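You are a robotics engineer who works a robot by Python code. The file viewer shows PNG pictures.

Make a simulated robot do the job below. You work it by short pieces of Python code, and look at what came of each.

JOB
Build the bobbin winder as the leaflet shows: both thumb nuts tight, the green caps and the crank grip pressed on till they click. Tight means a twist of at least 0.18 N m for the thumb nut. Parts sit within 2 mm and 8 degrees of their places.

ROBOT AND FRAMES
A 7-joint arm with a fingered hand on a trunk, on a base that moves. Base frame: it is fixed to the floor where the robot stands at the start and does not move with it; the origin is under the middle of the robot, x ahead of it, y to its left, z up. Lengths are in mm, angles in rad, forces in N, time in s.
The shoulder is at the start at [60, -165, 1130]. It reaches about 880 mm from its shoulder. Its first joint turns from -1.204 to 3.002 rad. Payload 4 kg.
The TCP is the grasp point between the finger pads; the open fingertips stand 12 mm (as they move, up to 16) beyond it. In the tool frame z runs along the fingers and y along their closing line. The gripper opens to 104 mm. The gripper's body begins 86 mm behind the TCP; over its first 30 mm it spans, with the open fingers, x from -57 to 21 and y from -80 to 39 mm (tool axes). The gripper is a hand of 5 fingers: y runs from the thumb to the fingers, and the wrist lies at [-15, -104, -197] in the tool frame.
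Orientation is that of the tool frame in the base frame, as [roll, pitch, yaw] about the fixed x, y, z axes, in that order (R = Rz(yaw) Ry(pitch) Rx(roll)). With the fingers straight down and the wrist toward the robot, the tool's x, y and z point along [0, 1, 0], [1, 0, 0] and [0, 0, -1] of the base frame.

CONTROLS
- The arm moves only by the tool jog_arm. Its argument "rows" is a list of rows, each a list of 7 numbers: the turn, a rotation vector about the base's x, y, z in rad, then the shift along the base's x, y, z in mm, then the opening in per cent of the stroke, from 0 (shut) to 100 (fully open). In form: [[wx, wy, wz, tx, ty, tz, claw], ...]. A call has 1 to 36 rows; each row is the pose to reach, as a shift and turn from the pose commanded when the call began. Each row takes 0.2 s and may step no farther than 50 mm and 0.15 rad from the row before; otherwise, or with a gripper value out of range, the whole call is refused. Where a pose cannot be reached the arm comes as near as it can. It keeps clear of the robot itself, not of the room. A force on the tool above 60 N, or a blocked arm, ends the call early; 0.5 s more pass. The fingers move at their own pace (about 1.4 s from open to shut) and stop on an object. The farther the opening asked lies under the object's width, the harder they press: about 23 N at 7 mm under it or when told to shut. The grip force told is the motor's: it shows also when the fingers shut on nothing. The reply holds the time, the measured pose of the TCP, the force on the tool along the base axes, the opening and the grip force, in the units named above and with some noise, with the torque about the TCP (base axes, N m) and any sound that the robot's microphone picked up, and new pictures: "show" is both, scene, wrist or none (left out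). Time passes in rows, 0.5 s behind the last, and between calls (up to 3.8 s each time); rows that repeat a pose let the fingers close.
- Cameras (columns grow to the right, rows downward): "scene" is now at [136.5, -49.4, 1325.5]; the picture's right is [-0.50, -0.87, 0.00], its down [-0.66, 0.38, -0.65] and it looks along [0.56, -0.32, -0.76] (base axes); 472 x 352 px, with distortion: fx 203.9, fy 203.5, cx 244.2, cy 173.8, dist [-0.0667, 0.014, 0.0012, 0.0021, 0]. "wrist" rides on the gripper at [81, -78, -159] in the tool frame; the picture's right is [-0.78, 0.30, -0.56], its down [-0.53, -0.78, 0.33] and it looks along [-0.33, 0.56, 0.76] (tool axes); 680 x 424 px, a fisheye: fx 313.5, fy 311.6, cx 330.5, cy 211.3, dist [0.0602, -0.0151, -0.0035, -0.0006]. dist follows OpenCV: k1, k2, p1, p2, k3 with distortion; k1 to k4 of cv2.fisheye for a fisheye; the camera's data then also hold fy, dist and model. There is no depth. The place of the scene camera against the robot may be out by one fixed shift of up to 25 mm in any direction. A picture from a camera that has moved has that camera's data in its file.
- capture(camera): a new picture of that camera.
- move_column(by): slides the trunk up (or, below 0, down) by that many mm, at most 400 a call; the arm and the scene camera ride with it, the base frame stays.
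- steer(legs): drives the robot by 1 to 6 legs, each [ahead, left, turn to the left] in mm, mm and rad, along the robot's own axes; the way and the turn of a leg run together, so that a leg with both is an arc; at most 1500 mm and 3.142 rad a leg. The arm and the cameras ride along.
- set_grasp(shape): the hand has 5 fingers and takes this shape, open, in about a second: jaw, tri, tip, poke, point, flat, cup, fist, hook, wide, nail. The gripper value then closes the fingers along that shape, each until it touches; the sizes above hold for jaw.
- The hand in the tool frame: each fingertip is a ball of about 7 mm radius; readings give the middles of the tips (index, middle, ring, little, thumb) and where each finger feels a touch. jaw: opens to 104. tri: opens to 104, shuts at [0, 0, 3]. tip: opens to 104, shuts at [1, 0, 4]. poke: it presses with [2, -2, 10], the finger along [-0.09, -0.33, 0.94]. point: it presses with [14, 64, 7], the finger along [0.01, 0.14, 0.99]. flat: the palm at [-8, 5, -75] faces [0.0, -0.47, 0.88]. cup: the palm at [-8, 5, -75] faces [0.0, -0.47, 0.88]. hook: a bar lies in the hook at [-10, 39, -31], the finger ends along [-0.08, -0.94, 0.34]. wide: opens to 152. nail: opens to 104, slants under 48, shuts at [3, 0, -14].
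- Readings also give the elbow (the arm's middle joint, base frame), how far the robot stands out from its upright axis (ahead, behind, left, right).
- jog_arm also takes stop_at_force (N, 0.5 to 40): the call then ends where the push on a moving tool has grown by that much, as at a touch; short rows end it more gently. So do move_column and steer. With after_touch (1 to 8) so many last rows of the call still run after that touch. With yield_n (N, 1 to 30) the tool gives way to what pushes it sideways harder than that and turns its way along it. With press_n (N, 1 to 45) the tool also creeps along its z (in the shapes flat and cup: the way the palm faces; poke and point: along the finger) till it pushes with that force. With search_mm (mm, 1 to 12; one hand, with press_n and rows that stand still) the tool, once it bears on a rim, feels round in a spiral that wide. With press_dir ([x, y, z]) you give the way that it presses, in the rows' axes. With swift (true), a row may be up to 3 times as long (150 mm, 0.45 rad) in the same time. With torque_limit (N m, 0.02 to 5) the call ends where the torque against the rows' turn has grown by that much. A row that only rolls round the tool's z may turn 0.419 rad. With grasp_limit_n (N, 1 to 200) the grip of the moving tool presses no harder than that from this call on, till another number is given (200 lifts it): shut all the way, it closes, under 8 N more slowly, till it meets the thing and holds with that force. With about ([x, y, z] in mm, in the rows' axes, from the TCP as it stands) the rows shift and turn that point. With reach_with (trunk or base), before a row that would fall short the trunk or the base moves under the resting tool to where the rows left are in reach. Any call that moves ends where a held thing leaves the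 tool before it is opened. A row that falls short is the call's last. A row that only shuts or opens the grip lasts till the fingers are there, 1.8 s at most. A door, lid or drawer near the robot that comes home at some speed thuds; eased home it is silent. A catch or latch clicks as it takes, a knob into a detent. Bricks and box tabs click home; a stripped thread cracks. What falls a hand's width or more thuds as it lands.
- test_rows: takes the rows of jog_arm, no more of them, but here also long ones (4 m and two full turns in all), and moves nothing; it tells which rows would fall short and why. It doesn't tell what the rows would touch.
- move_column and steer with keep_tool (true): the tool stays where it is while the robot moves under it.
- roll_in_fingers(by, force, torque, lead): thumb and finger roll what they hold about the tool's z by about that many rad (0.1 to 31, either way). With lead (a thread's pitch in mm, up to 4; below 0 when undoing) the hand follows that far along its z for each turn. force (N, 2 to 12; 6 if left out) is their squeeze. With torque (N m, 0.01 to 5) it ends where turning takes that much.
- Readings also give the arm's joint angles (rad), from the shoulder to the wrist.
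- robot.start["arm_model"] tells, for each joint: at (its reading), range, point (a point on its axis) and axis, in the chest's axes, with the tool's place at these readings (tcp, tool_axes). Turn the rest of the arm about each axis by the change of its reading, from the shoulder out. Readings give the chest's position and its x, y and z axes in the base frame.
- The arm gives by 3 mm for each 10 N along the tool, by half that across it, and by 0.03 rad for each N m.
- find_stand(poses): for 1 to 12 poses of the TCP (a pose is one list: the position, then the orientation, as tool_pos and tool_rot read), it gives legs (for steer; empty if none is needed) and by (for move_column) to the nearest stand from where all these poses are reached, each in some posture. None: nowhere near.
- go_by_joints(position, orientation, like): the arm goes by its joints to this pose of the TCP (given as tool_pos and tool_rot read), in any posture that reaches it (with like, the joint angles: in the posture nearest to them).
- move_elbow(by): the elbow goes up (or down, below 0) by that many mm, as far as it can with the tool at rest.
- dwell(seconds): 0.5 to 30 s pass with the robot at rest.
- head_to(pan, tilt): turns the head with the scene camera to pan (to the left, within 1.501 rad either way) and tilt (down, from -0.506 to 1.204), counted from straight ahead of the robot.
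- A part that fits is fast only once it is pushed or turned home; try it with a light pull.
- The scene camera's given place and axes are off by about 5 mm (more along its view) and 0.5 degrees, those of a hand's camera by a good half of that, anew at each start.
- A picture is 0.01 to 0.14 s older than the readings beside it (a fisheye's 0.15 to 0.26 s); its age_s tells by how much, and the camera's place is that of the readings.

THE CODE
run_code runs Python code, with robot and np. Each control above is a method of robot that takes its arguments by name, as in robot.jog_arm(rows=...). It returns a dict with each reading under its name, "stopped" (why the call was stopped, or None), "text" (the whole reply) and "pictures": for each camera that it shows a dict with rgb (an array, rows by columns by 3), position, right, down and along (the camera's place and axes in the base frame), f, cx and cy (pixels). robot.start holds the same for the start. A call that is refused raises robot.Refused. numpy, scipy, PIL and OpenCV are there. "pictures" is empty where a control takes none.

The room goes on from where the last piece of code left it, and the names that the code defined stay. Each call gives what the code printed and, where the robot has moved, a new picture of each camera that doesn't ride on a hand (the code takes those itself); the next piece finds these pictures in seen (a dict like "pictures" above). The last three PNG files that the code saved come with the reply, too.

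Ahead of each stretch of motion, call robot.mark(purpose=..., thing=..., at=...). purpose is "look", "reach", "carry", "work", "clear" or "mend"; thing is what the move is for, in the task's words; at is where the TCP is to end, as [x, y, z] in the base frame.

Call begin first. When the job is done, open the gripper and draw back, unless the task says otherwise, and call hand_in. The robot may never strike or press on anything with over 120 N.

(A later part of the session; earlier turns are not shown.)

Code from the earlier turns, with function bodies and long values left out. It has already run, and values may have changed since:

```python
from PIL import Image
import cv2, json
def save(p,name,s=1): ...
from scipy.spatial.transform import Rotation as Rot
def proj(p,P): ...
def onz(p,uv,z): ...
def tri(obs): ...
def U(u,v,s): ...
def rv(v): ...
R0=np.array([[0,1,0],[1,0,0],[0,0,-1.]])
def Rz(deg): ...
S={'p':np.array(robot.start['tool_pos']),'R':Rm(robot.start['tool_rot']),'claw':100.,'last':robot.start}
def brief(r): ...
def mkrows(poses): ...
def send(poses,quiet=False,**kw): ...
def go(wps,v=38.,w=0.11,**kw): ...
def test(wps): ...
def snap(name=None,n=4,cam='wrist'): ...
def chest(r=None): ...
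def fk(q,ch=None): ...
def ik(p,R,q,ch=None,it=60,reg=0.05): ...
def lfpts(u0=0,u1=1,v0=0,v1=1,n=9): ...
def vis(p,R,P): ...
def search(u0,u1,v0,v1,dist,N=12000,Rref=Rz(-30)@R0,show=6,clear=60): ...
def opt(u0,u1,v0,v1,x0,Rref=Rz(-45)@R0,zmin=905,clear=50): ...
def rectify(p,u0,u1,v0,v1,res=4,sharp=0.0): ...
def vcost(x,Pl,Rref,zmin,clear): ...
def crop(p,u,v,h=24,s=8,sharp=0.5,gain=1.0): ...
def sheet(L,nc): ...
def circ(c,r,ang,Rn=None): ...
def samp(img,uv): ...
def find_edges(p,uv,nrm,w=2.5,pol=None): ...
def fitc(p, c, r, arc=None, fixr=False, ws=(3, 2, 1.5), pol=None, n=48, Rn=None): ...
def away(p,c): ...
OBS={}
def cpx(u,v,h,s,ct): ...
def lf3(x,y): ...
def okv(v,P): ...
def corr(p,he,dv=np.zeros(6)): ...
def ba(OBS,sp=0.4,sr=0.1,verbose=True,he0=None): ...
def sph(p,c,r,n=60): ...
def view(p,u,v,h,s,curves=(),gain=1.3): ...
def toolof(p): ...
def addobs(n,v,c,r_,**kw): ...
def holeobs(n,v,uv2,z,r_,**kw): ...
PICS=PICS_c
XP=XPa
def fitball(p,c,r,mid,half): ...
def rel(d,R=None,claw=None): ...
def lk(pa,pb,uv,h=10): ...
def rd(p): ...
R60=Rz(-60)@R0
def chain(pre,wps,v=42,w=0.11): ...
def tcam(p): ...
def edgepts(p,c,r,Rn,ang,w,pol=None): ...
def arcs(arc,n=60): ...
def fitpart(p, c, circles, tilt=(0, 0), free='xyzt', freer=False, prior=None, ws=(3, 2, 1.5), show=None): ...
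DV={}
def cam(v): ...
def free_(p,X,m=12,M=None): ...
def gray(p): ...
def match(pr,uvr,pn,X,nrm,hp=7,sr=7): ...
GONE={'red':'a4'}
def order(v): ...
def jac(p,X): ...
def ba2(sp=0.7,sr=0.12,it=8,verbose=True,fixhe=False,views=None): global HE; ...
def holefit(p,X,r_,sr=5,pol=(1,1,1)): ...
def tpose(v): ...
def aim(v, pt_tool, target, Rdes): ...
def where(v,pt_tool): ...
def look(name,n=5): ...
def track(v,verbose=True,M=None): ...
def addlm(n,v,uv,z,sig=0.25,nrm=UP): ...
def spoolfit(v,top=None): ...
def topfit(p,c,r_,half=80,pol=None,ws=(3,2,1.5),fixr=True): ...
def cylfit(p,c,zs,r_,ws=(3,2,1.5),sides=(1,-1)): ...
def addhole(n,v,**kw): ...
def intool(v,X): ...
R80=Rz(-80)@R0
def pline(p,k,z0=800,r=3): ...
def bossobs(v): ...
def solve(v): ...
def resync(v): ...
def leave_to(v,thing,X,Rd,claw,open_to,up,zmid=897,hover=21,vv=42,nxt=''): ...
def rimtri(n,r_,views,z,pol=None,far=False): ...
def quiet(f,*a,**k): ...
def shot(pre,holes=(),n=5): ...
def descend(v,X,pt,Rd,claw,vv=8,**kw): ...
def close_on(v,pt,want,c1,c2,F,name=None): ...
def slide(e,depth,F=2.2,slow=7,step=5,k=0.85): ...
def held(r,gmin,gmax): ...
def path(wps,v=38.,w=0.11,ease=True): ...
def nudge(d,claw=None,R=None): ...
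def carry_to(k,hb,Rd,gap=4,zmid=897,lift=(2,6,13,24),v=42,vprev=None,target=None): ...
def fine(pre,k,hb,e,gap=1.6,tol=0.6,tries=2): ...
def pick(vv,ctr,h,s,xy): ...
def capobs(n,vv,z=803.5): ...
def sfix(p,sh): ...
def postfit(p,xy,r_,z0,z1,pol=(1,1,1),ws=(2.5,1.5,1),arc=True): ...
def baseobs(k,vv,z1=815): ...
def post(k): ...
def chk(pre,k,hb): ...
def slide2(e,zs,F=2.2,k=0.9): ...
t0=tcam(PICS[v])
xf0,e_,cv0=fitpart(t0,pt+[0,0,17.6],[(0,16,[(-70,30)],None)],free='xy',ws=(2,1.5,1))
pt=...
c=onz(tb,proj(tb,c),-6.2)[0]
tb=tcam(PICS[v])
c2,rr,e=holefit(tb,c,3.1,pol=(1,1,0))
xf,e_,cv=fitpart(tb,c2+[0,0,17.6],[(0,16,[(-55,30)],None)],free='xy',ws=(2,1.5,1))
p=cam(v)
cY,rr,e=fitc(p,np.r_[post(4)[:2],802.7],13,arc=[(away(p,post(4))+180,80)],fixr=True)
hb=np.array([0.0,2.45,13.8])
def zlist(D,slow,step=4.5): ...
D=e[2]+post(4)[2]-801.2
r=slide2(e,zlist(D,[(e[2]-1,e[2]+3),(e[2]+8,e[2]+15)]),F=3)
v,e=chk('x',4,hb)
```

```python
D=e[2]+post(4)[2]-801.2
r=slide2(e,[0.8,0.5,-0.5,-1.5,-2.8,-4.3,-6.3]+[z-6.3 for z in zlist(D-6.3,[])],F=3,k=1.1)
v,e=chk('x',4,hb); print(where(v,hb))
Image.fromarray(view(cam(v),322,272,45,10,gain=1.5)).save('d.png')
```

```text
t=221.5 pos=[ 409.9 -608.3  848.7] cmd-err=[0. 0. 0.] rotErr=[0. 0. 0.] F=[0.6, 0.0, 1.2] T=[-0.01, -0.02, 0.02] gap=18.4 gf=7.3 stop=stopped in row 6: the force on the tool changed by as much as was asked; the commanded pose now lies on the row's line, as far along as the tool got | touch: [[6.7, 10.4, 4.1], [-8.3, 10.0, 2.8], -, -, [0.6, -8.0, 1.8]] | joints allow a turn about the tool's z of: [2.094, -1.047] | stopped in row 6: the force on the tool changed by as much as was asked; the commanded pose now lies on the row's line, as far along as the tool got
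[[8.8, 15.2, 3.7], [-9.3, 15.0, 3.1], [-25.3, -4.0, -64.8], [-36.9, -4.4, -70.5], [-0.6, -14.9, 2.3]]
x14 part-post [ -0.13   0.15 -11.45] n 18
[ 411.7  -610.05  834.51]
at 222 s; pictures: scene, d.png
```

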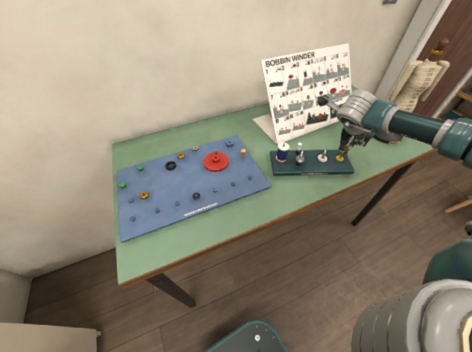

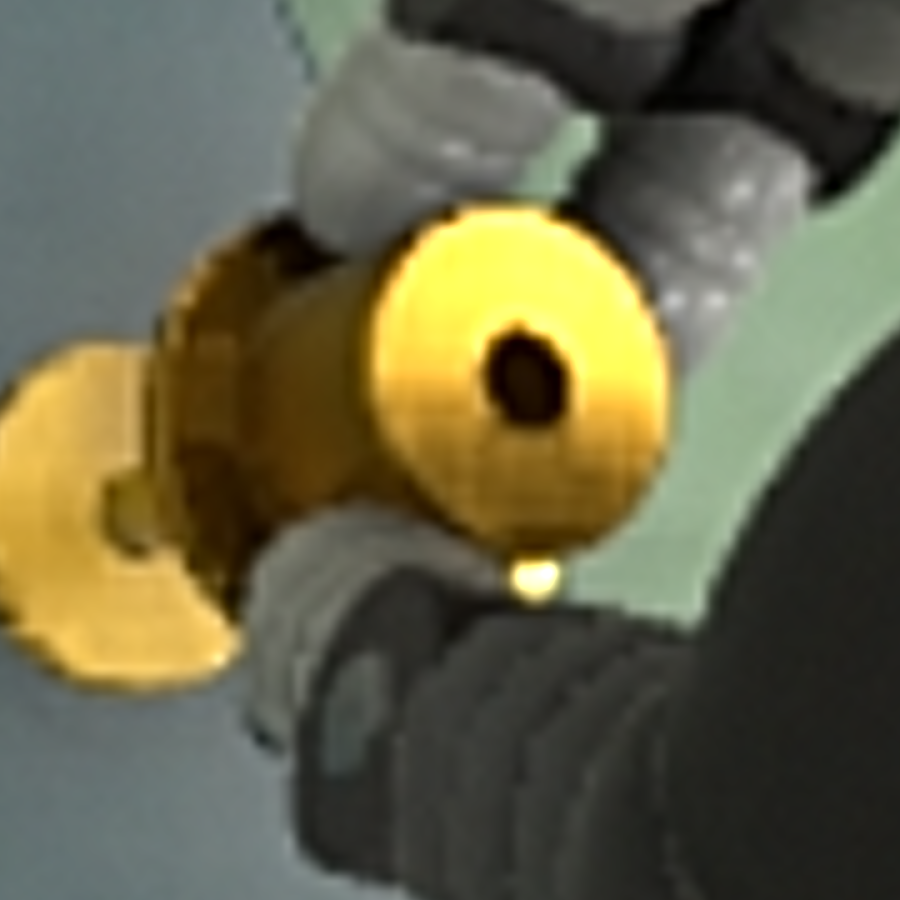

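```python
robot.mark(purpose='work',thing='brass pulley hub over the spindle shoulder',at=[411,-609,817])
r=send([rel([0,0,0])]*3,press_n=4,search_mm=1,grasp_limit_n=11); print(r['text'])
v,e=chk('x',4,hb); print(where(v,hb))
Image.fromarray(view(cam(v),322,272,45,10,gain=1.5)).save('d.png')
```

```text
t=232.5 pos=[ 412.6 -609.   815.3] cmd-err=[0. 0. 0.] rotErr=[0. 0. 0.] F=[-0.9, 0.3, 0.6] T=[0.0, -0.03, 0.01] gap=18.0 gf=11.0 stop=stopped in row 3: it sank and bears again, or is held from two sides; the commanded pose is now the measured one | mean force: [0.09, -0.23, 0.82] | touch: [[5.4, 9.7, 3.9], [-7.2, 9.9, 2.6], -, -, [0.5, -9.6, 2.8]] | joints allow a turn about the tool's z of: [2.094, -1.047] | the tool went since the first touch: [1.2, -1.0, -32.7] | stopped in row 3: it sank and bears again, or is held from two sides; the commanded pose is now the measured one
time: 232.5
tool_pos: [412.6, -609.0, 815.3]
tool_rot: [3.14, -0.005, 0.181]
force: [-0.9, 0.3, 0.6]
mean force: [0.09, -0.23, 0.82]
torque: [0.0, -0.03, 0.01]
finger_gap: 18.0
gripper_force: 11.0
shape: tri
fingertips: [[7.8, 13.4, 4.5], [-9.3, 15.0, 3.1], [-25.3, -4.0, -64.8], [-36.9, -4.4, -70.5], [0.2, -14.0, 2.0]]
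touch: [[5.4, 9.7, 3.9], [-7.2, 9.9, 2.6], -, -, [0.5, -9.6, 2.8]]
joint angles: [1.477, 1.585, -1.815, 1.649, -2.288, 1.232, -1.442]
elbow: [74.8, -506.8, 1121.1]
joints allow a turn about the tool's z of: [2.094, -1.047]
the tool went since the first touch: [1.2, -1.0, -32.7]
trunk travel left (down, up): [-624.0, 286.0]
robot x, y, heading: [0.6, -0.4, -0.003]
stands out: [443.0, 240.0, 240.0, 666.0]
chest position: [0.7, -5.0, 1129.6]
chest axes: [[1.0, 0.0, -0.0011], [0.0, 1.0, 0.0043], [0.0011, -0.0043, 1.0]]
head pan, tilt: [-0.522, 0.867]
stopped in row 3: it sank and bears again, or is held from two sides; the commanded pose is now the measured one
x15 part-post [  0.83  -0.18 -44.35] n 6
[ 412.64 -610.42  801.6 ]
at 232 s; pictures: scene, d.png
```

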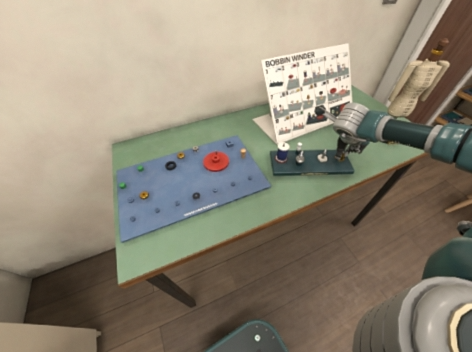

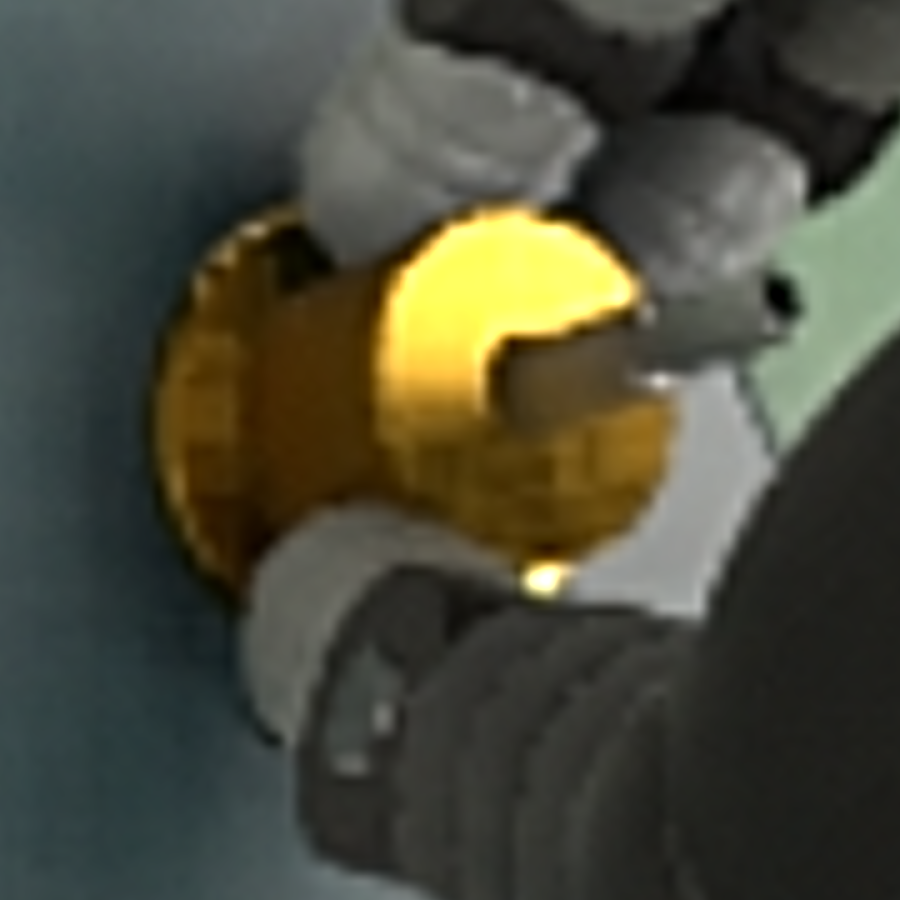

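```python
vh=v
ob=[]
for vv,uv in (('s11',(399,416)),('s13',(493,310)),('w11',(537,335)),('i1',(132,222)),('k11',(449,165)),('m1',(540,455))):
    p=cam(vv); c0=onz(p,U(*uv,2),800)[0]
    c,rr,e=fitc(p,c0,11.3,arc=[(away(p,c0)+180,70),(away(p,c0),60)],ws=(3,2,1.5)); 
    c1,r1,e1=fitc(p,c,18,arc=[(away(p,c0),100)],ws=(3,2,1.5),pol=(1,1,1)); print(vv,c,round(rr,2),round(e,2),c1,round(r1,2),round(e1,2)); ob.append((p,proj(p,c1)[0]))
RG,res=tri(ob); print(RG,res)
T=[]
for vv in ('s11','s13','w11'):
    p=cam(vv); cv=[(proj(p,circ([RG[0],RG[1],z],r_,np.linspace(0,6.28,40))),col) for z,r_,col in ((RG[2],18,'red'),(RG[2],11.3,'red'),(790.5,18,'cyan'),(790.5,11.3,'lime'))]
    T.append(view(p,*proj(p,[RG[0],RG[1],795])[0],36,7,cv,gain=2.2))
Image.fromarray(np.hstack(T)).save('d.png')
```

```text
s11 [687.11 -82.34 800.  ] 11.4 0.12 [686.94 -82.05 800.  ] 18.44 0.11
s13 [686.98 -82.4  800.  ] 11.32 0.14 [686.76 -82.05 800.  ] 18.32 0.09
w11 [686.85 -82.53 800.  ] 11.34 0.15 [686.78 -82.07 800.  ] 18.44 0.16
i1 [687.21 -82.37 800.  ] 11.35 0.06 [686.75 -82.26 800.  ] 18.42 0.05
k11 [687.22 -82.62 800.  ] 11.29 0.11 [686.71 -82.26 800.  ] 18.41 0.09
m1 [684.62 -80.58 800.  ] 8.93 0.22 [686.88 -82.1  800.  ] 18.29 0.12
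[686.88 -82.2  799.84] [0.13 0.07 0.05 0.07 0.18 0.1 ]
at 232 s; pictures: d.png
```

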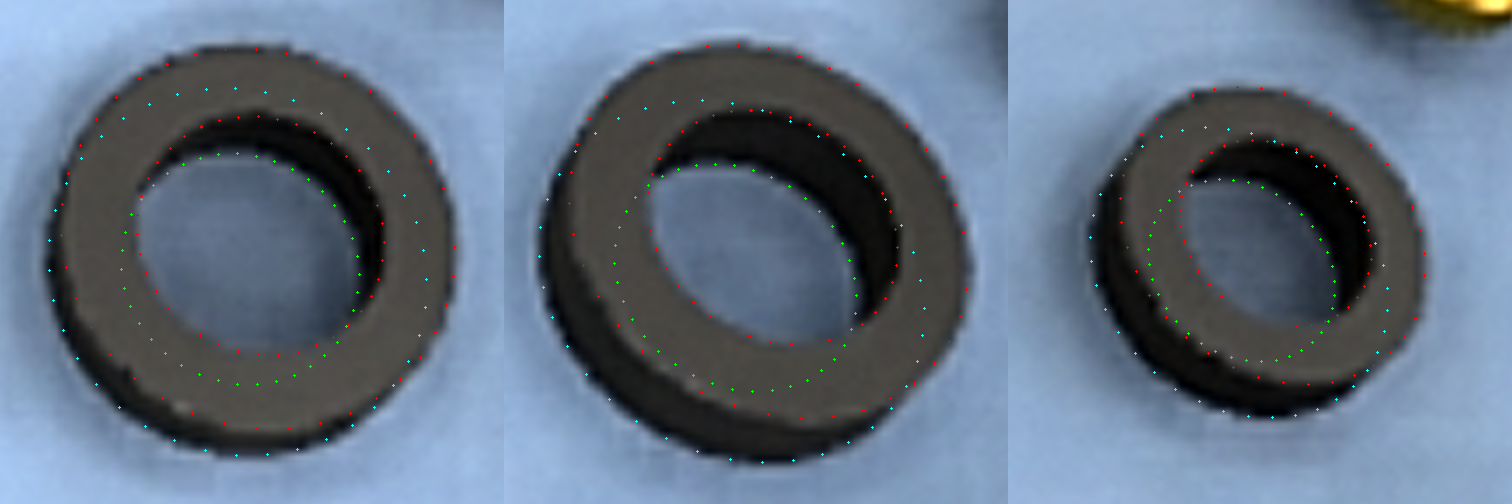

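```python
import inspect
def big(p,box,s,gain=1.2,sharp=0.8):
    src=p['avg'] if 'avg' in p else p['rgb'].astype(np.float32)
    src=src+sharp*(src-cv2.GaussianBlur(src,(0,0),1.0))
    x0,y0,x1,y1=box
    return np.clip(cv2.resize(src[y0:y1,x0:x1],None,fx=s,fy=s,interpolation=cv2.INTER_CUBIC)*gain,0,255).astype(np.uint8)
Image.fromarray(big(PICS['LA'],(0,0,680,424),2,1.0)).save('s.png')
Image.fromarray(big(PICS['LB'],(0,0,680,424),2,1.0)).save('c.png')
Image.fromarray(big(PICS['x15'],(0,0,680,424),2,1.0)).save('w.png')
```

```text
at 232 s; pictures: s.png, c.png, w.png
```

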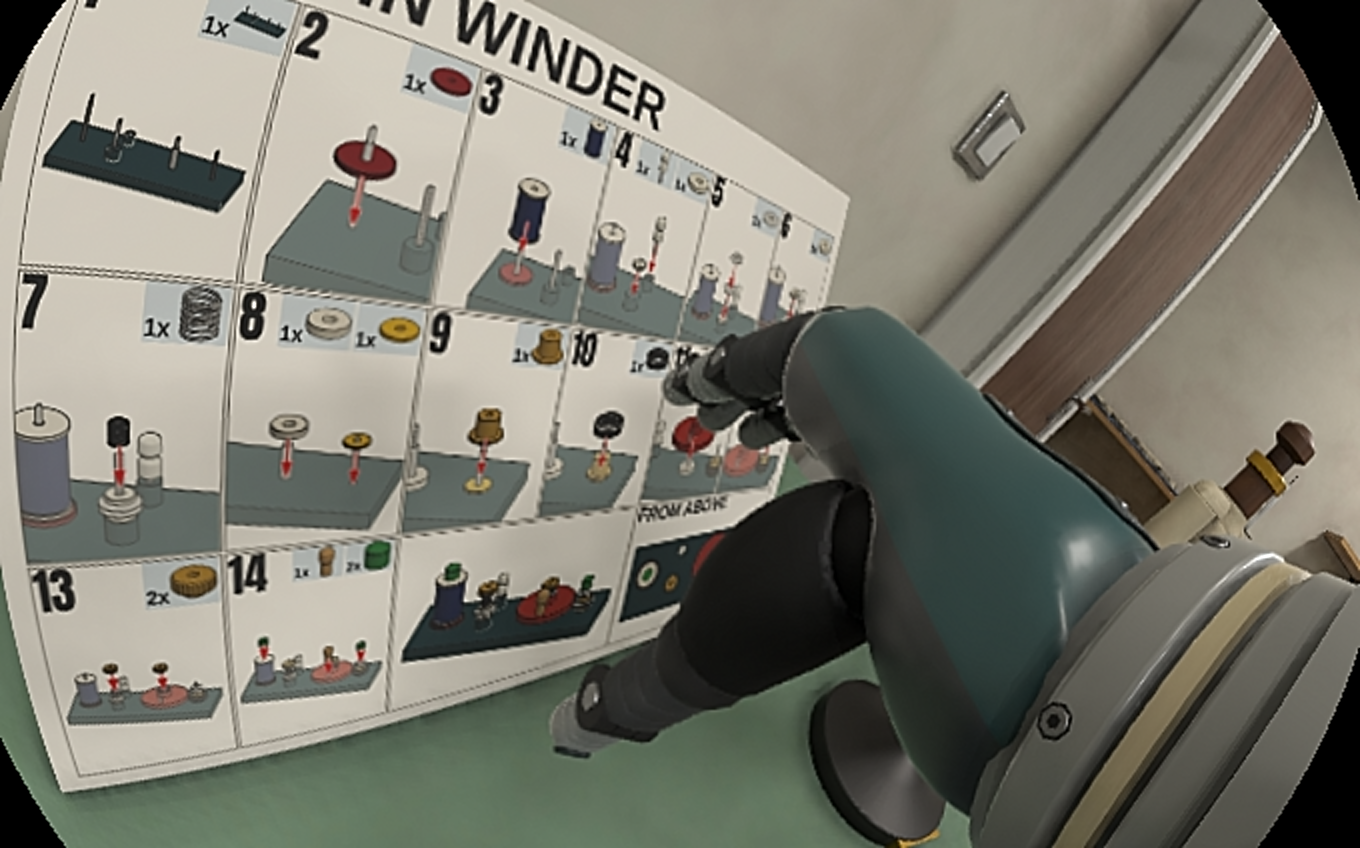

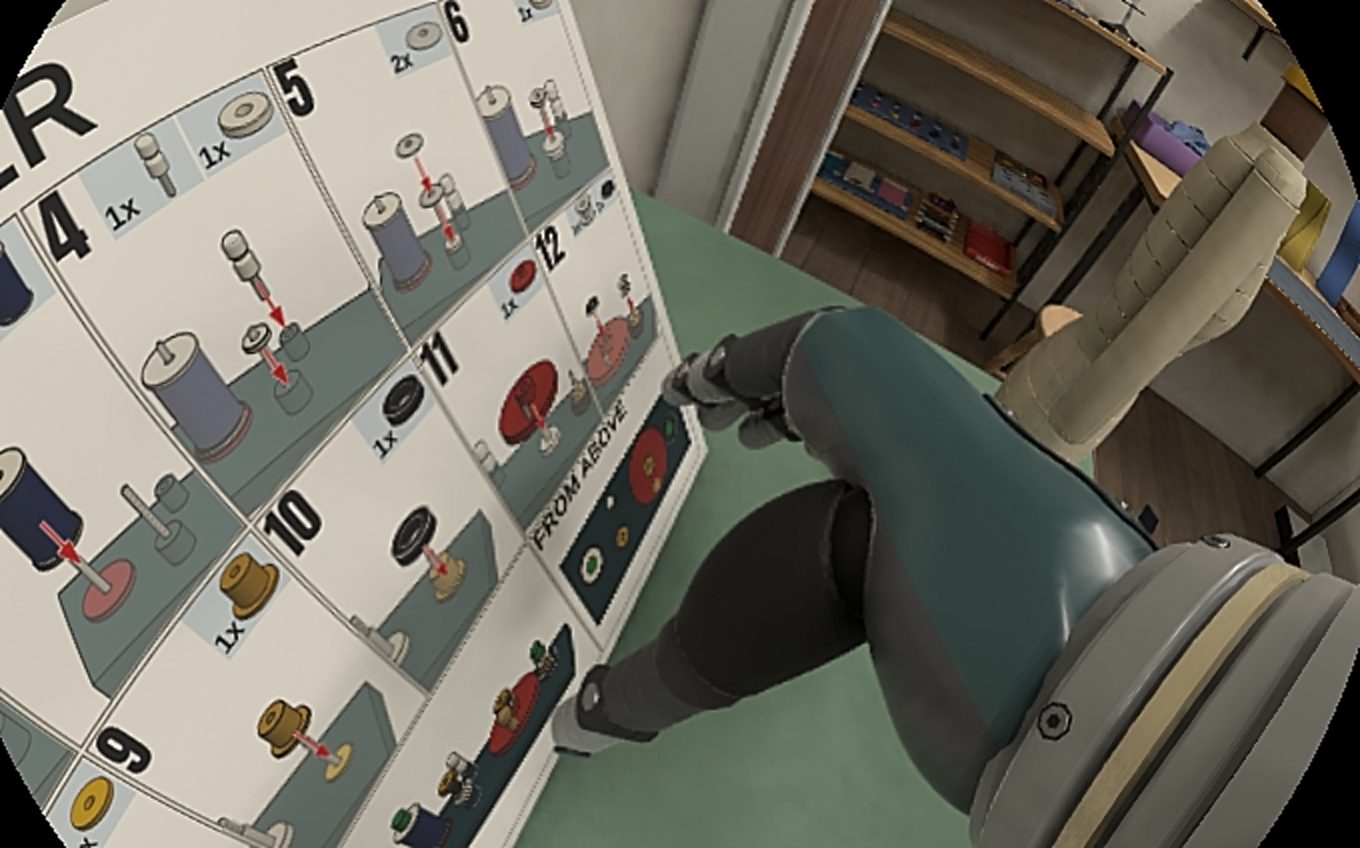

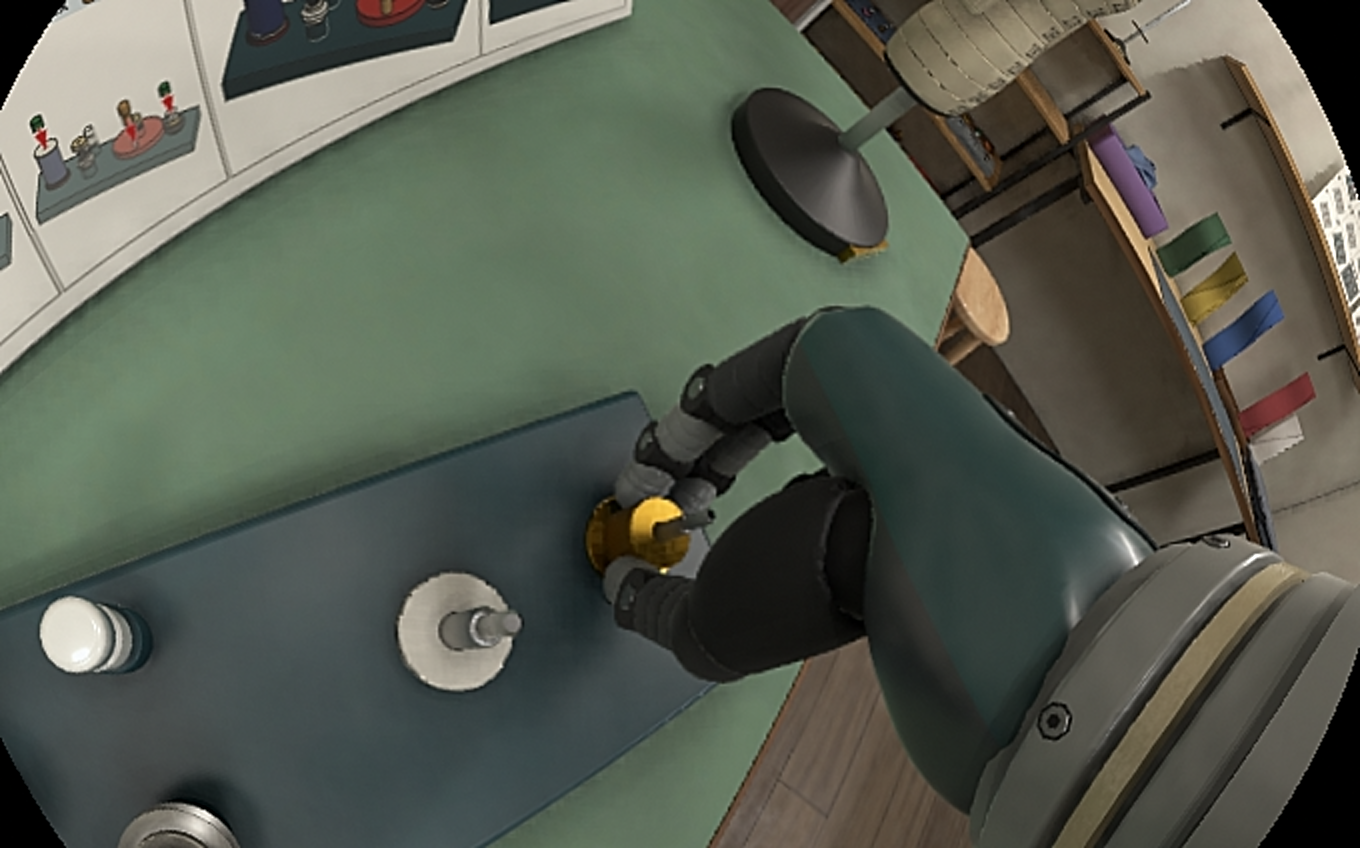

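```python
print(RG)
L=[];names=[]
for n in PICS:
    if 'tv' not in PICS[n]: continue
    p=cam(n); d=np.linalg.norm(p['position']-RG); uv=proj(p,RG)[0]
    if 30<uv[0]<650 and 30<uv[1]<400 and d<260: names.append((n,round(d),uv.round()))
print(names)
Image.fromarray(big(PICS['w12'],(0,0,680,424),2,1.2)).save('w.png')
Image.fromarray(big(PICS['q12'],(0,0,680,424),2,1.2)).save('c.png')
for yaw in (-15,-20,-80,-90,-100,-110):
    Rd=Rz(yaw)@R0
    print(yaw); test([(RG+[0,0,1],Rd,50)])
```

```text
[686.88 -82.2  799.84]
[('c3', 250, array([355., 328.])), ('c4', 250, array([354., 327.])), ('c5', 250, array([355., 327.])), ('i1', 233, array([ 64., 109.])), ('i11', 216, array([65., 84.])), ('i12', 215, array([65., 85.])), ('k12', 248, array([236.,  63.])), ('k13', 247, array([235.,  63.])), ('q11', 228, array([339., 333.])), ('q12', 210, array([362., 328.])), ('q13', 209, array([362., 328.])), ('s11', 202, array([200., 207.])), ('s12', 201, array([201., 206.])), ('s13', 189, array([249., 154.])), ('s14', 182, array([253., 153.])), ('s15', 180, array([252., 146.])), ('s16', 180, array([253., 145.])), ('w11', 240, array([270., 166.])), ('w12', 221, array([289., 149.])), ('w13', 219, array([288., 149.]))]
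-15
every row is in reach
fingertips at the last pose, as now bent (base frame): [[702.0, -77.0, 797.0], [699.0, -94.0, 798.0], [676.0, -105.0, 866.0], [672.0, -116.0, 872.0], [673.0, -78.0, 799.0]]
-20
every row is in reach
fingertips at the last pose, as now bent (base frame): [[702.0, -79.0, 797.0], [697.0, -95.0, 798.0], [674.0, -104.0, 866.0], [669.0, -115.0, 872.0], [673.0, -77.0, 799.0]]
-80
every row is in reach
fingertips at the last pose, as now bent (base frame): [[697.0, -94.0, 797.0], [680.0, -98.0, 798.0], [661.0, -82.0, 866.0], [649.0, -83.0, 872.0], [684.0, -68.0, 799.0]]
-90
every row is in reach
fingertips at the last pose, as now bent (base frame): [[694.0, -95.0, 797.0], [677.0, -96.0, 798.0], [661.0, -77.0, 866.0], [649.0, -76.0, 872.0], [686.0, -67.0, 799.0]]
-100
would fall short: row 1 (row 1: joint 4 at its end (1 is at the shoulder); short by 10.0 mm and 0.0 rad; the last pose is in reach with the trunk moved by -50.0 mm; with reach_with the robot looks for a place from which the rows are in reach)
fingertips at the last pose, as now bent (base frame): [[692.0, -97.0, 797.0], [675.0, -95.0, 798.0], [662.0, -73.0, 866.0], [651.0, -70.0, 872.0], [689.0, -68.0, 799.0]]
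-110
would fall short: row 1 (row 1: joint 4 at its end (1 is at the shoulder); short by 32.0 mm and 0.035 rad; no clear posture reaches the last pose from here; it does with the base 100.0 mm ahead and 0.0 to the left; it does with the tool turned by [0.227, -0.471, 0.0] rad about the base axes; with reach_with the robot looks for a place from which the rows are in reach)
fingertips at the last pose, as now bent (base frame): [[689.0, -97.0, 797.0], [673.0, -92.0, 798.0], [664.0, -69.0, 866.0], [653.0, -64.0, 872.0], [691.0, -68.0, 799.0]]
at 232 s; pictures: scene, w.png, c.png
```

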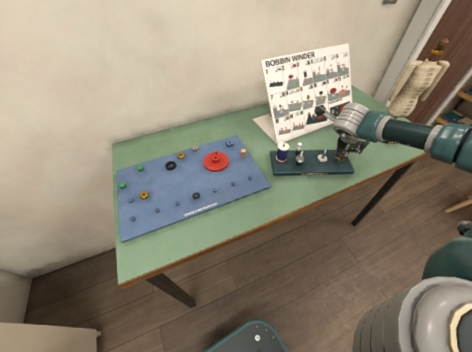

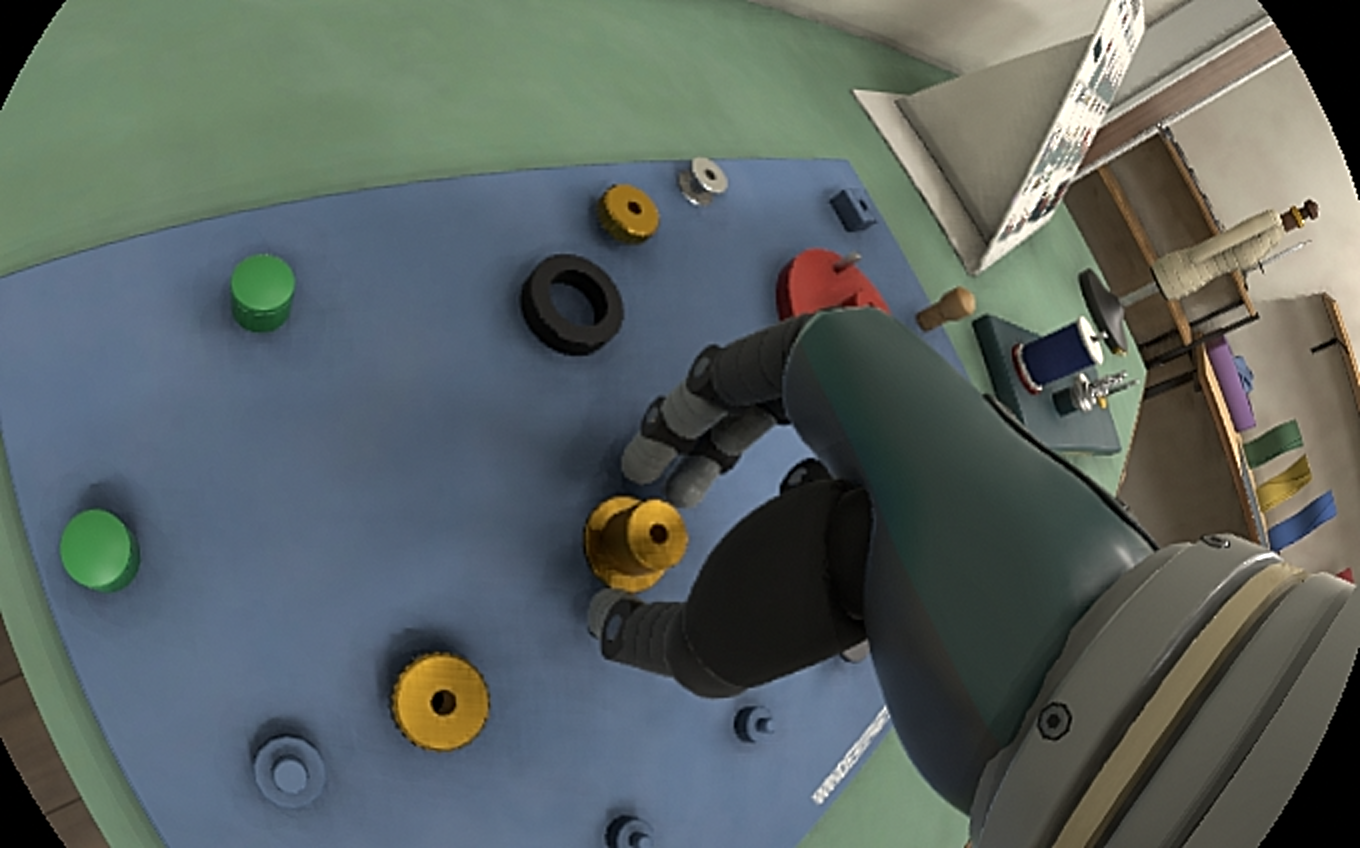

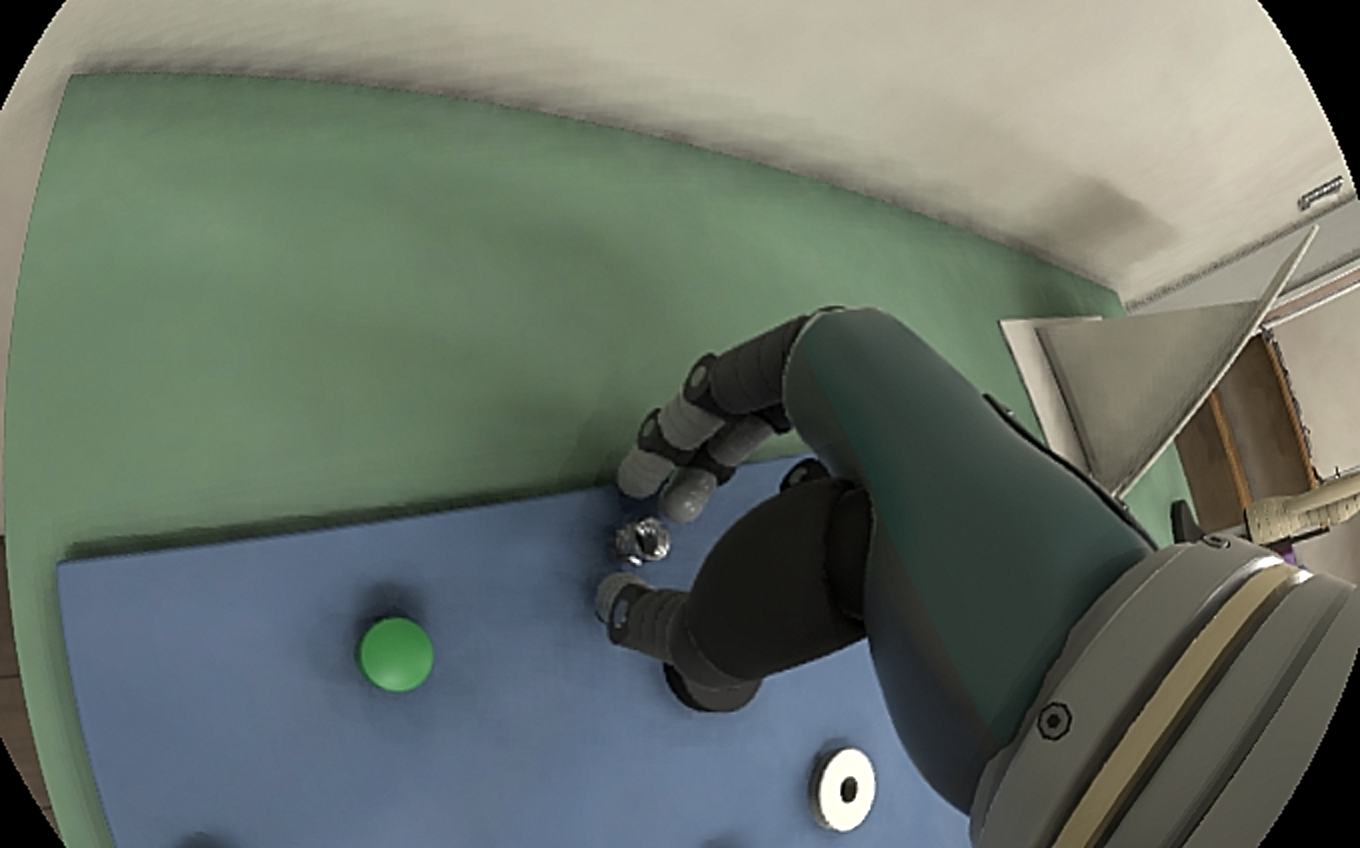

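```python
R15=Rz(-15)@R0
r=leave_to('x15','brass pulley hub',RG,R15,claw=50.,open_to=30.,up=48,zmid=905,hover=21,nxt='black rubber ring')
v=shot('y')
def ringfit(p,c,free='',h=9.5,ro=18.4,ri=11.35,tilt=(0,0),arc_o=None,**kw):
    a=away(p,c)
    C=[(0,ro,[(a-85,a+85)],(1,1,1)),(-h,ro,[(a+100,a+260)],(1,1,1)),(0,ri,[(a+125,a+235)],(-1,-1,-1)),(-h,ri,[(a-50,a+50)],(-1,-1,-1))]
    return fitpart(p,c,C,free=free,**kw)
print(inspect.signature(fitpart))
p=cam(v); x,e,cv=ringfit(p,RG); print(x,e)
u=proj(p,RG)[0]
Image.fromarray(view(p,u[0],u[1],60,7,cv,gain=1.8)).save('c.png'); save(PICS[v],'w.png',2)
```

```text
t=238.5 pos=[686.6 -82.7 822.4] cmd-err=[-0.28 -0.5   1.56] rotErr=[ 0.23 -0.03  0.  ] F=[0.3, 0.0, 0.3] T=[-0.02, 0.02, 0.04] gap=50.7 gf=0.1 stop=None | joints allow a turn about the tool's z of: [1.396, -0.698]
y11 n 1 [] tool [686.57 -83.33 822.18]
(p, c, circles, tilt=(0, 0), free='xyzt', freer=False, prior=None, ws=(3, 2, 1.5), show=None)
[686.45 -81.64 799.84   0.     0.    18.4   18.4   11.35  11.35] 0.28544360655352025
at 238 s; pictures: scene, c.png, w.png
```

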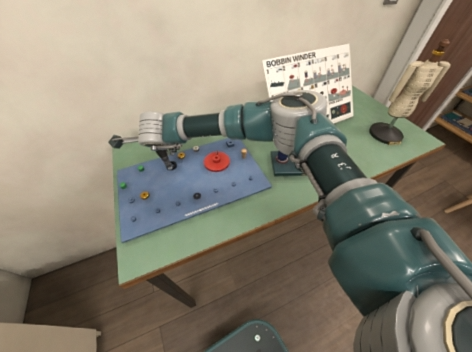

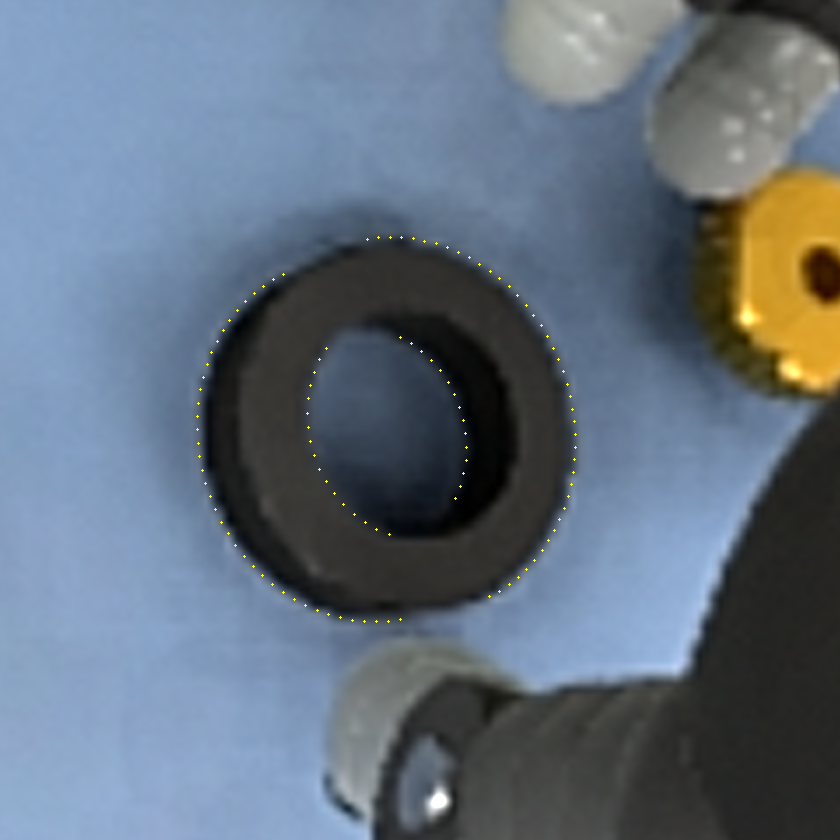

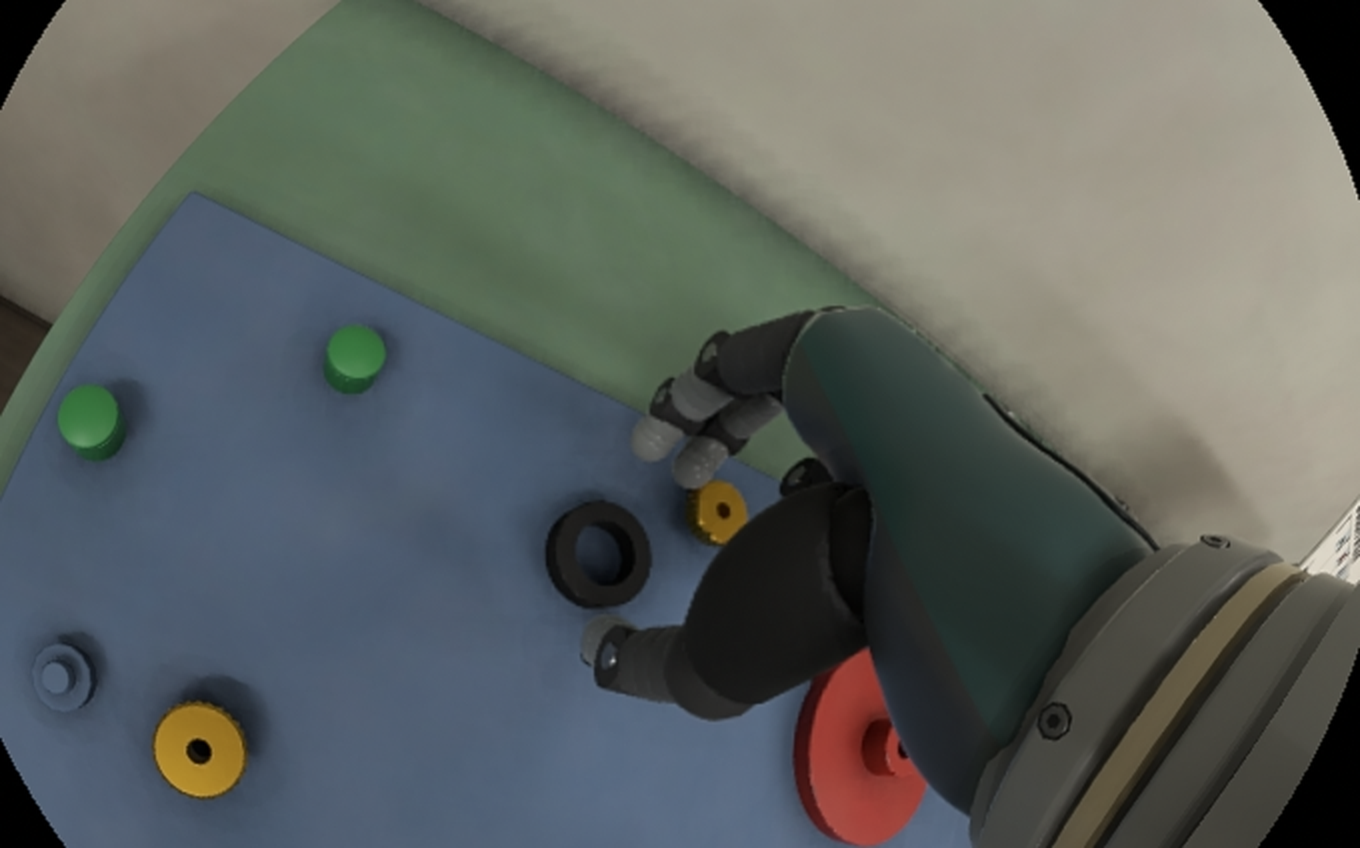

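```python
for n in ('nut1','nut2'): addhole(n,v)
for n in ('cap1','cap2'): capobs(n,v)
quiet(ba2,verbose=False,it=3,fixhe=True); print(sum(v in o for o in OBS.values()),tpose(v)[0],DV[v])
p=cam(v); x,e,cv=ringfit(p,RG,freer=True); print(x,e)
x,e,cv=ringfit(p,RG,ro=18.0,ri=11.3); print(x,e, intool(v,x[:3]))
for n in ('w12','w13','s12','s13','s14'):
    x_,e_,_=ringfit(cam(n),RG,ro=18.0,ri=11.3); print(n,x_[:3],round(e_,2))
print(S['last']['fingertips'])
```

```text
hole nut1 y11 [604.97  27.9  803.69] 3.27 0.05 True
hole nut2 y11 [ 712.46 -127.67  803.47] 3.2 0.05 True
cap1 y11 [-0.3  -0.07  0.  ] 0.11
cap2 y11 [-0.46  0.16  0.  ] 0.11
4 [686.7  -83.43 823.24] [-0.1  -0.35  0.84 -0.   -0.    0.  ]
[686.83 -82.33 799.84   0.     0.    18.28  18.22  11.43  11.37] 0.147085797468551
[686.84 -82.3  799.84   0.     0.    18.    18.    11.3   11.3 ] 0.27424291530886824 [ 1.1 -0.2 23.4]
w12 [686.99 -82.51 799.84] 0.17
w13 [686.88 -82.58 799.84] 0.16
s12 [687.09 -82.3  799.84] 0.28
s13 [687.   -82.3  799.84] 0.25
s14 [687.23 -82.27 799.84] 0.24
[[9.0, 32.7, 3.9], [-8.6, 34.0, 4.5], [-24.5, -6.8, -55.0], [-35.6, -7.7, -62.5], [0.1, -33.5, 3.1]]
at 238 s; pictures: none, as the robot has not moved
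```

```python
RG=np.array([686.9,-82.3,799.84])
robot.mark(purpose='reach',thing='black rubber ring',at=[686.9,-82.3,800.8])
r=descend(v,RG,[0.2,0.8,0.9],R15,44.,vv=7,stop_at_force=2.5)
v=shot('y',holes=('nut1',))
for n in ('cap1','cap2'): capobs(n,v)
quiet(ba2,verbose=False,it=3,fixhe=True); print(sum(v in o for o in OBS.values()),tpose(v)[0],DV[v])
p=cam(v); x,e,cv=ringfit(p,RG,ro=18.3,ri=11.4); print(x,e,intool(v,x[:3]),r['fingertips'])
u=proj(p,RG)[0]
Image.fromarray(view(p,u[0],u[1],60,7,cv,gain=1.8)).save('c.png')
```

```text
t=240.4 pos=[686.6 -81.2 801.3] cmd-err=[0. 0. 0.] rotErr=[0. 0. 0.] F=[-0.2, -1.0, -1.0] T=[0.01, 0.0, 0.0] gap=46.9 gf=0.0 stop=stopped in row 6: the force on the tool changed by as much as was asked; the commanded pose now lies on the row's line, as far along as the tool got | joints allow a turn about the tool's z of: [1.222, -0.698] | stopped in row 6: the force on the tool changed by as much as was asked; the commanded pose now lies on the row's line, as far along as the tool got
y12 n 1 ['nut1'] tool [688.38 -81.67 801.56]
cap1 y12 [0.87 0.86 0.  ] 0.12
cap2 y12 [ 1.57 -0.11  0.  ] 0.11
3 [687.97 -81.6  799.87] [ 1.13 -0.1  -1.94 -0.   -0.   -0.  ]
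[686.66 -82.29 799.84   0.     0.    18.3   18.3   11.4   11.4 ] 0.1808846953726781 [-1.01 -1.08  0.02] [[8.0, 29.5, 4.7], [-9.1, 30.2, 4.5], [-24.5, -6.8, -55.0], [-35.6, -7.7, -62.5], [-0.2, -30.9, 2.3]]
at 240 s; pictures: scene, c.png
```

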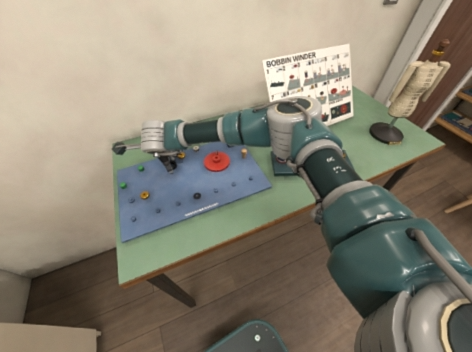

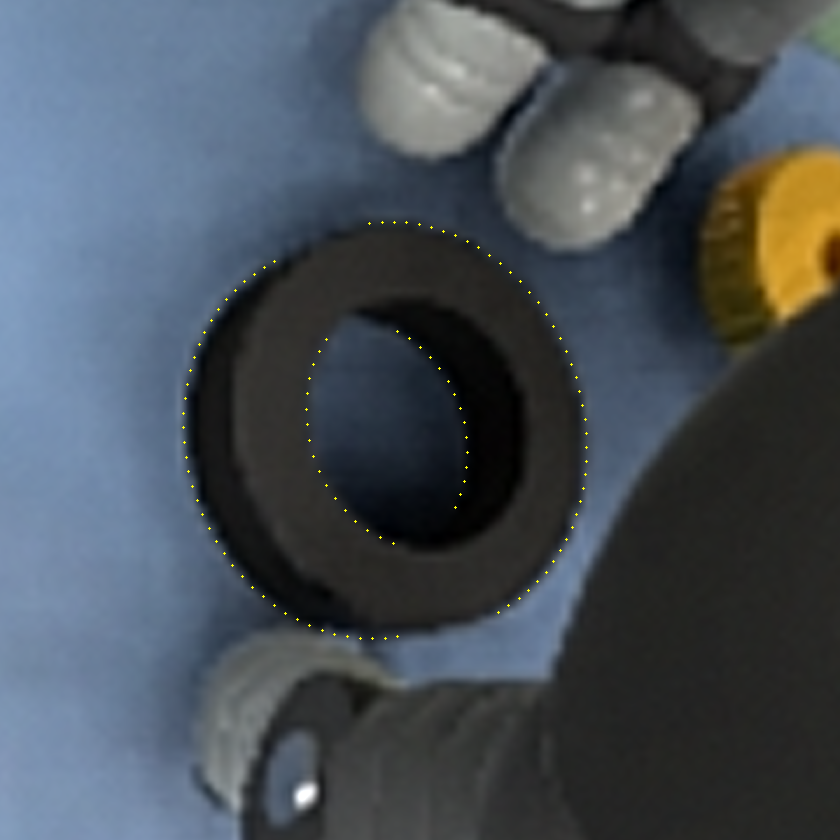

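```python
print(r.get('touch'))
pt=intool(v,x[:3]); resync(v); S['p'][2]=S['last']['tool_pos'][2]
t,R=tpose(v)
d=R@(np.array([pt[0],pt[1],0])-[0.2,0.8,0]); print(d)
r=send([rel(d*0.8,claw=41.),rel(d,claw=37.),rel(d,claw=28.)],grasp_limit_n=5); print(r['fingertips'],r.get('touch'))
v=shot('y',holes=('nut1',))
for n in ('cap1','cap2'): capobs(n,v)
quiet(ba2,verbose=False,it=3,fixhe=True); print(sum(v in o for o in OBS.values()),tpose(v)[0],DV[v])
p=cam(v); x,e,cv=ringfit(p,RG,ro=18.3,ri=11.4,free='t'); print(x,e,intool(v,x[:3]))
u=proj(p,RG)[0]
Image.fromarray(view(p,u[0],u[1],60,7,cv,gain=1.8)).save('c.png')
```

```text
None
[-2.13 -0.68 -0.  ]
t=242.1 pos=[685.  -80.5 801.8] cmd-err=[-0.84  1.78  0.5 ] rotErr=[0.07 0.03 0.04] F=[-0.5, -0.3, 0.9] T=[0.02, 0.0, 0.03] gap=30.7 gf=5.0 stop=None | touch: [[6.3, 17.4, 3.9], [-5.8, 19.2, 3.9], -, -, [-1.0, -16.4, 2.6]] | joints allow a turn about the tool's z of: [1.396, -0.698]
[[8.6, 23.0, 5.5], [-9.3, 24.4, 4.0], [-24.8, -7.1, -59.1], [-35.8, -8.3, -65.8], [-0.3, -22.1, 2.6]] [[6.3, 17.4, 3.9], [-5.8, 19.2, 3.9], None, None, [-1.0, -16.4, 2.6]]
y13 n 1 ['nut1'] tool [685.3  -81.62 801.78]
cap1 y13 [0.62 0.57 0.  ] 0.08
cap2 y13 [ 1.14 -0.02  0.  ] 0.15
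3 [685.01 -81.58 800.58] [ 0.12 -0.85 -1.29 -0.    0.   -0.  ]
[687.43 -82.37 799.84   0.01   0.03  18.3   18.3   11.4   11.4 ] 0.17308460546504584 [-0.14  2.54  0.74]
at 242 s; pictures: scene, c.png
```

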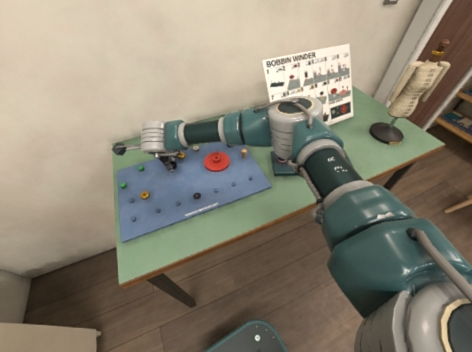

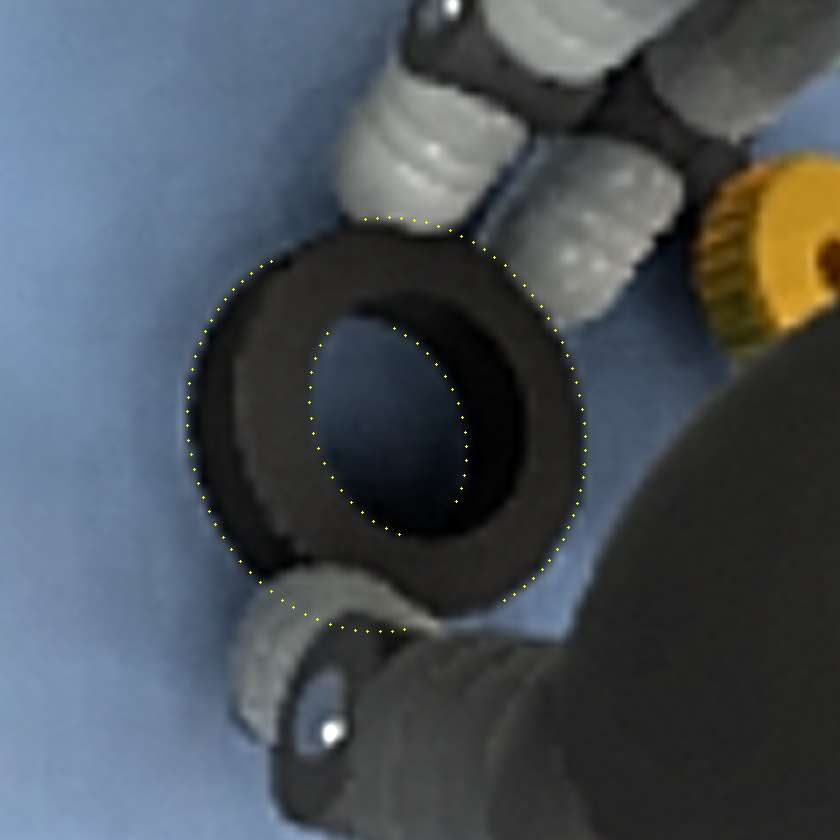

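```python
hb=np.array([-0.1,2.0,0.7+9.5]); GONE['ring']='y13'
HUBT=np.r_[post(4)[:2],822.3]
robot.mark(purpose='carry',thing='black rubber ring',at=[412.0,-609.0,815.0])
resync(v); S['p'][2]=S['last']['tool_pos'][2]
def carry2(tgt,Rd,zm=905,lift=(2,6,13,24),v=42,above=30,tail=(8,2.5,0.3,0)):
    P0=S['p'].copy(); dirn=tgt-P0; dirn[2]=0; L=np.linalg.norm(dirn); dirn/=L
    Rmid=rv(0.5*Rot.from_matrix(Rd@S['R'].T).as_rotvec())@S['R']
    a=P0+dirn*min(30,L*.15); a[2]=P0[2]+0.62*(zm-P0[2]); b=P0+dirn*L*0.55; b[2]=zm+3; c_=tgt-dirn*14; c_[2]=zm-4
    wps=[(a,None,None),(b,Rmid,None),(c_,Rd,None)]+([(tgt+[0,0,above],Rd,None)] if above>10 else [])+[(tgt+[0,0,tail[0]],Rd,None)]
    poses=chain([rel([0,0,z]) for z in lift],wps,v=v)
    poses=poses[:-2]+[(tgt+[0,0,z],Rd,S['claw']) for z in tail]
    return poses
def run(poses,**kw):
    while poses:
        r=send(poses[:36],**kw); poses=poses[36:]
        if r['stopped']: break
    return r
tgt=HUBT+[0,0,6]-R80@hb
poses=carry2(tgt,R80)
print(len(poses)); print(np.round([p_[0]-tgt for p_ in poses[-10:]],1))
```

```text
24
[[ 78.6 151.4  69. ]
 [ 58.9 113.5  68.3]
 [ 39.3  75.7  67.1]
 [ 19.6  37.8  65.1]
 [  2.5   4.9  52. ]
 [  0.    0.   20.8]
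 [  0.    0.    8. ]
 [  0.    0.    2.5]
 [  0.    0.    0.3]
 [  0.    0.    0. ]]
at 242 s; pictures: none, as the robot has not moved
```

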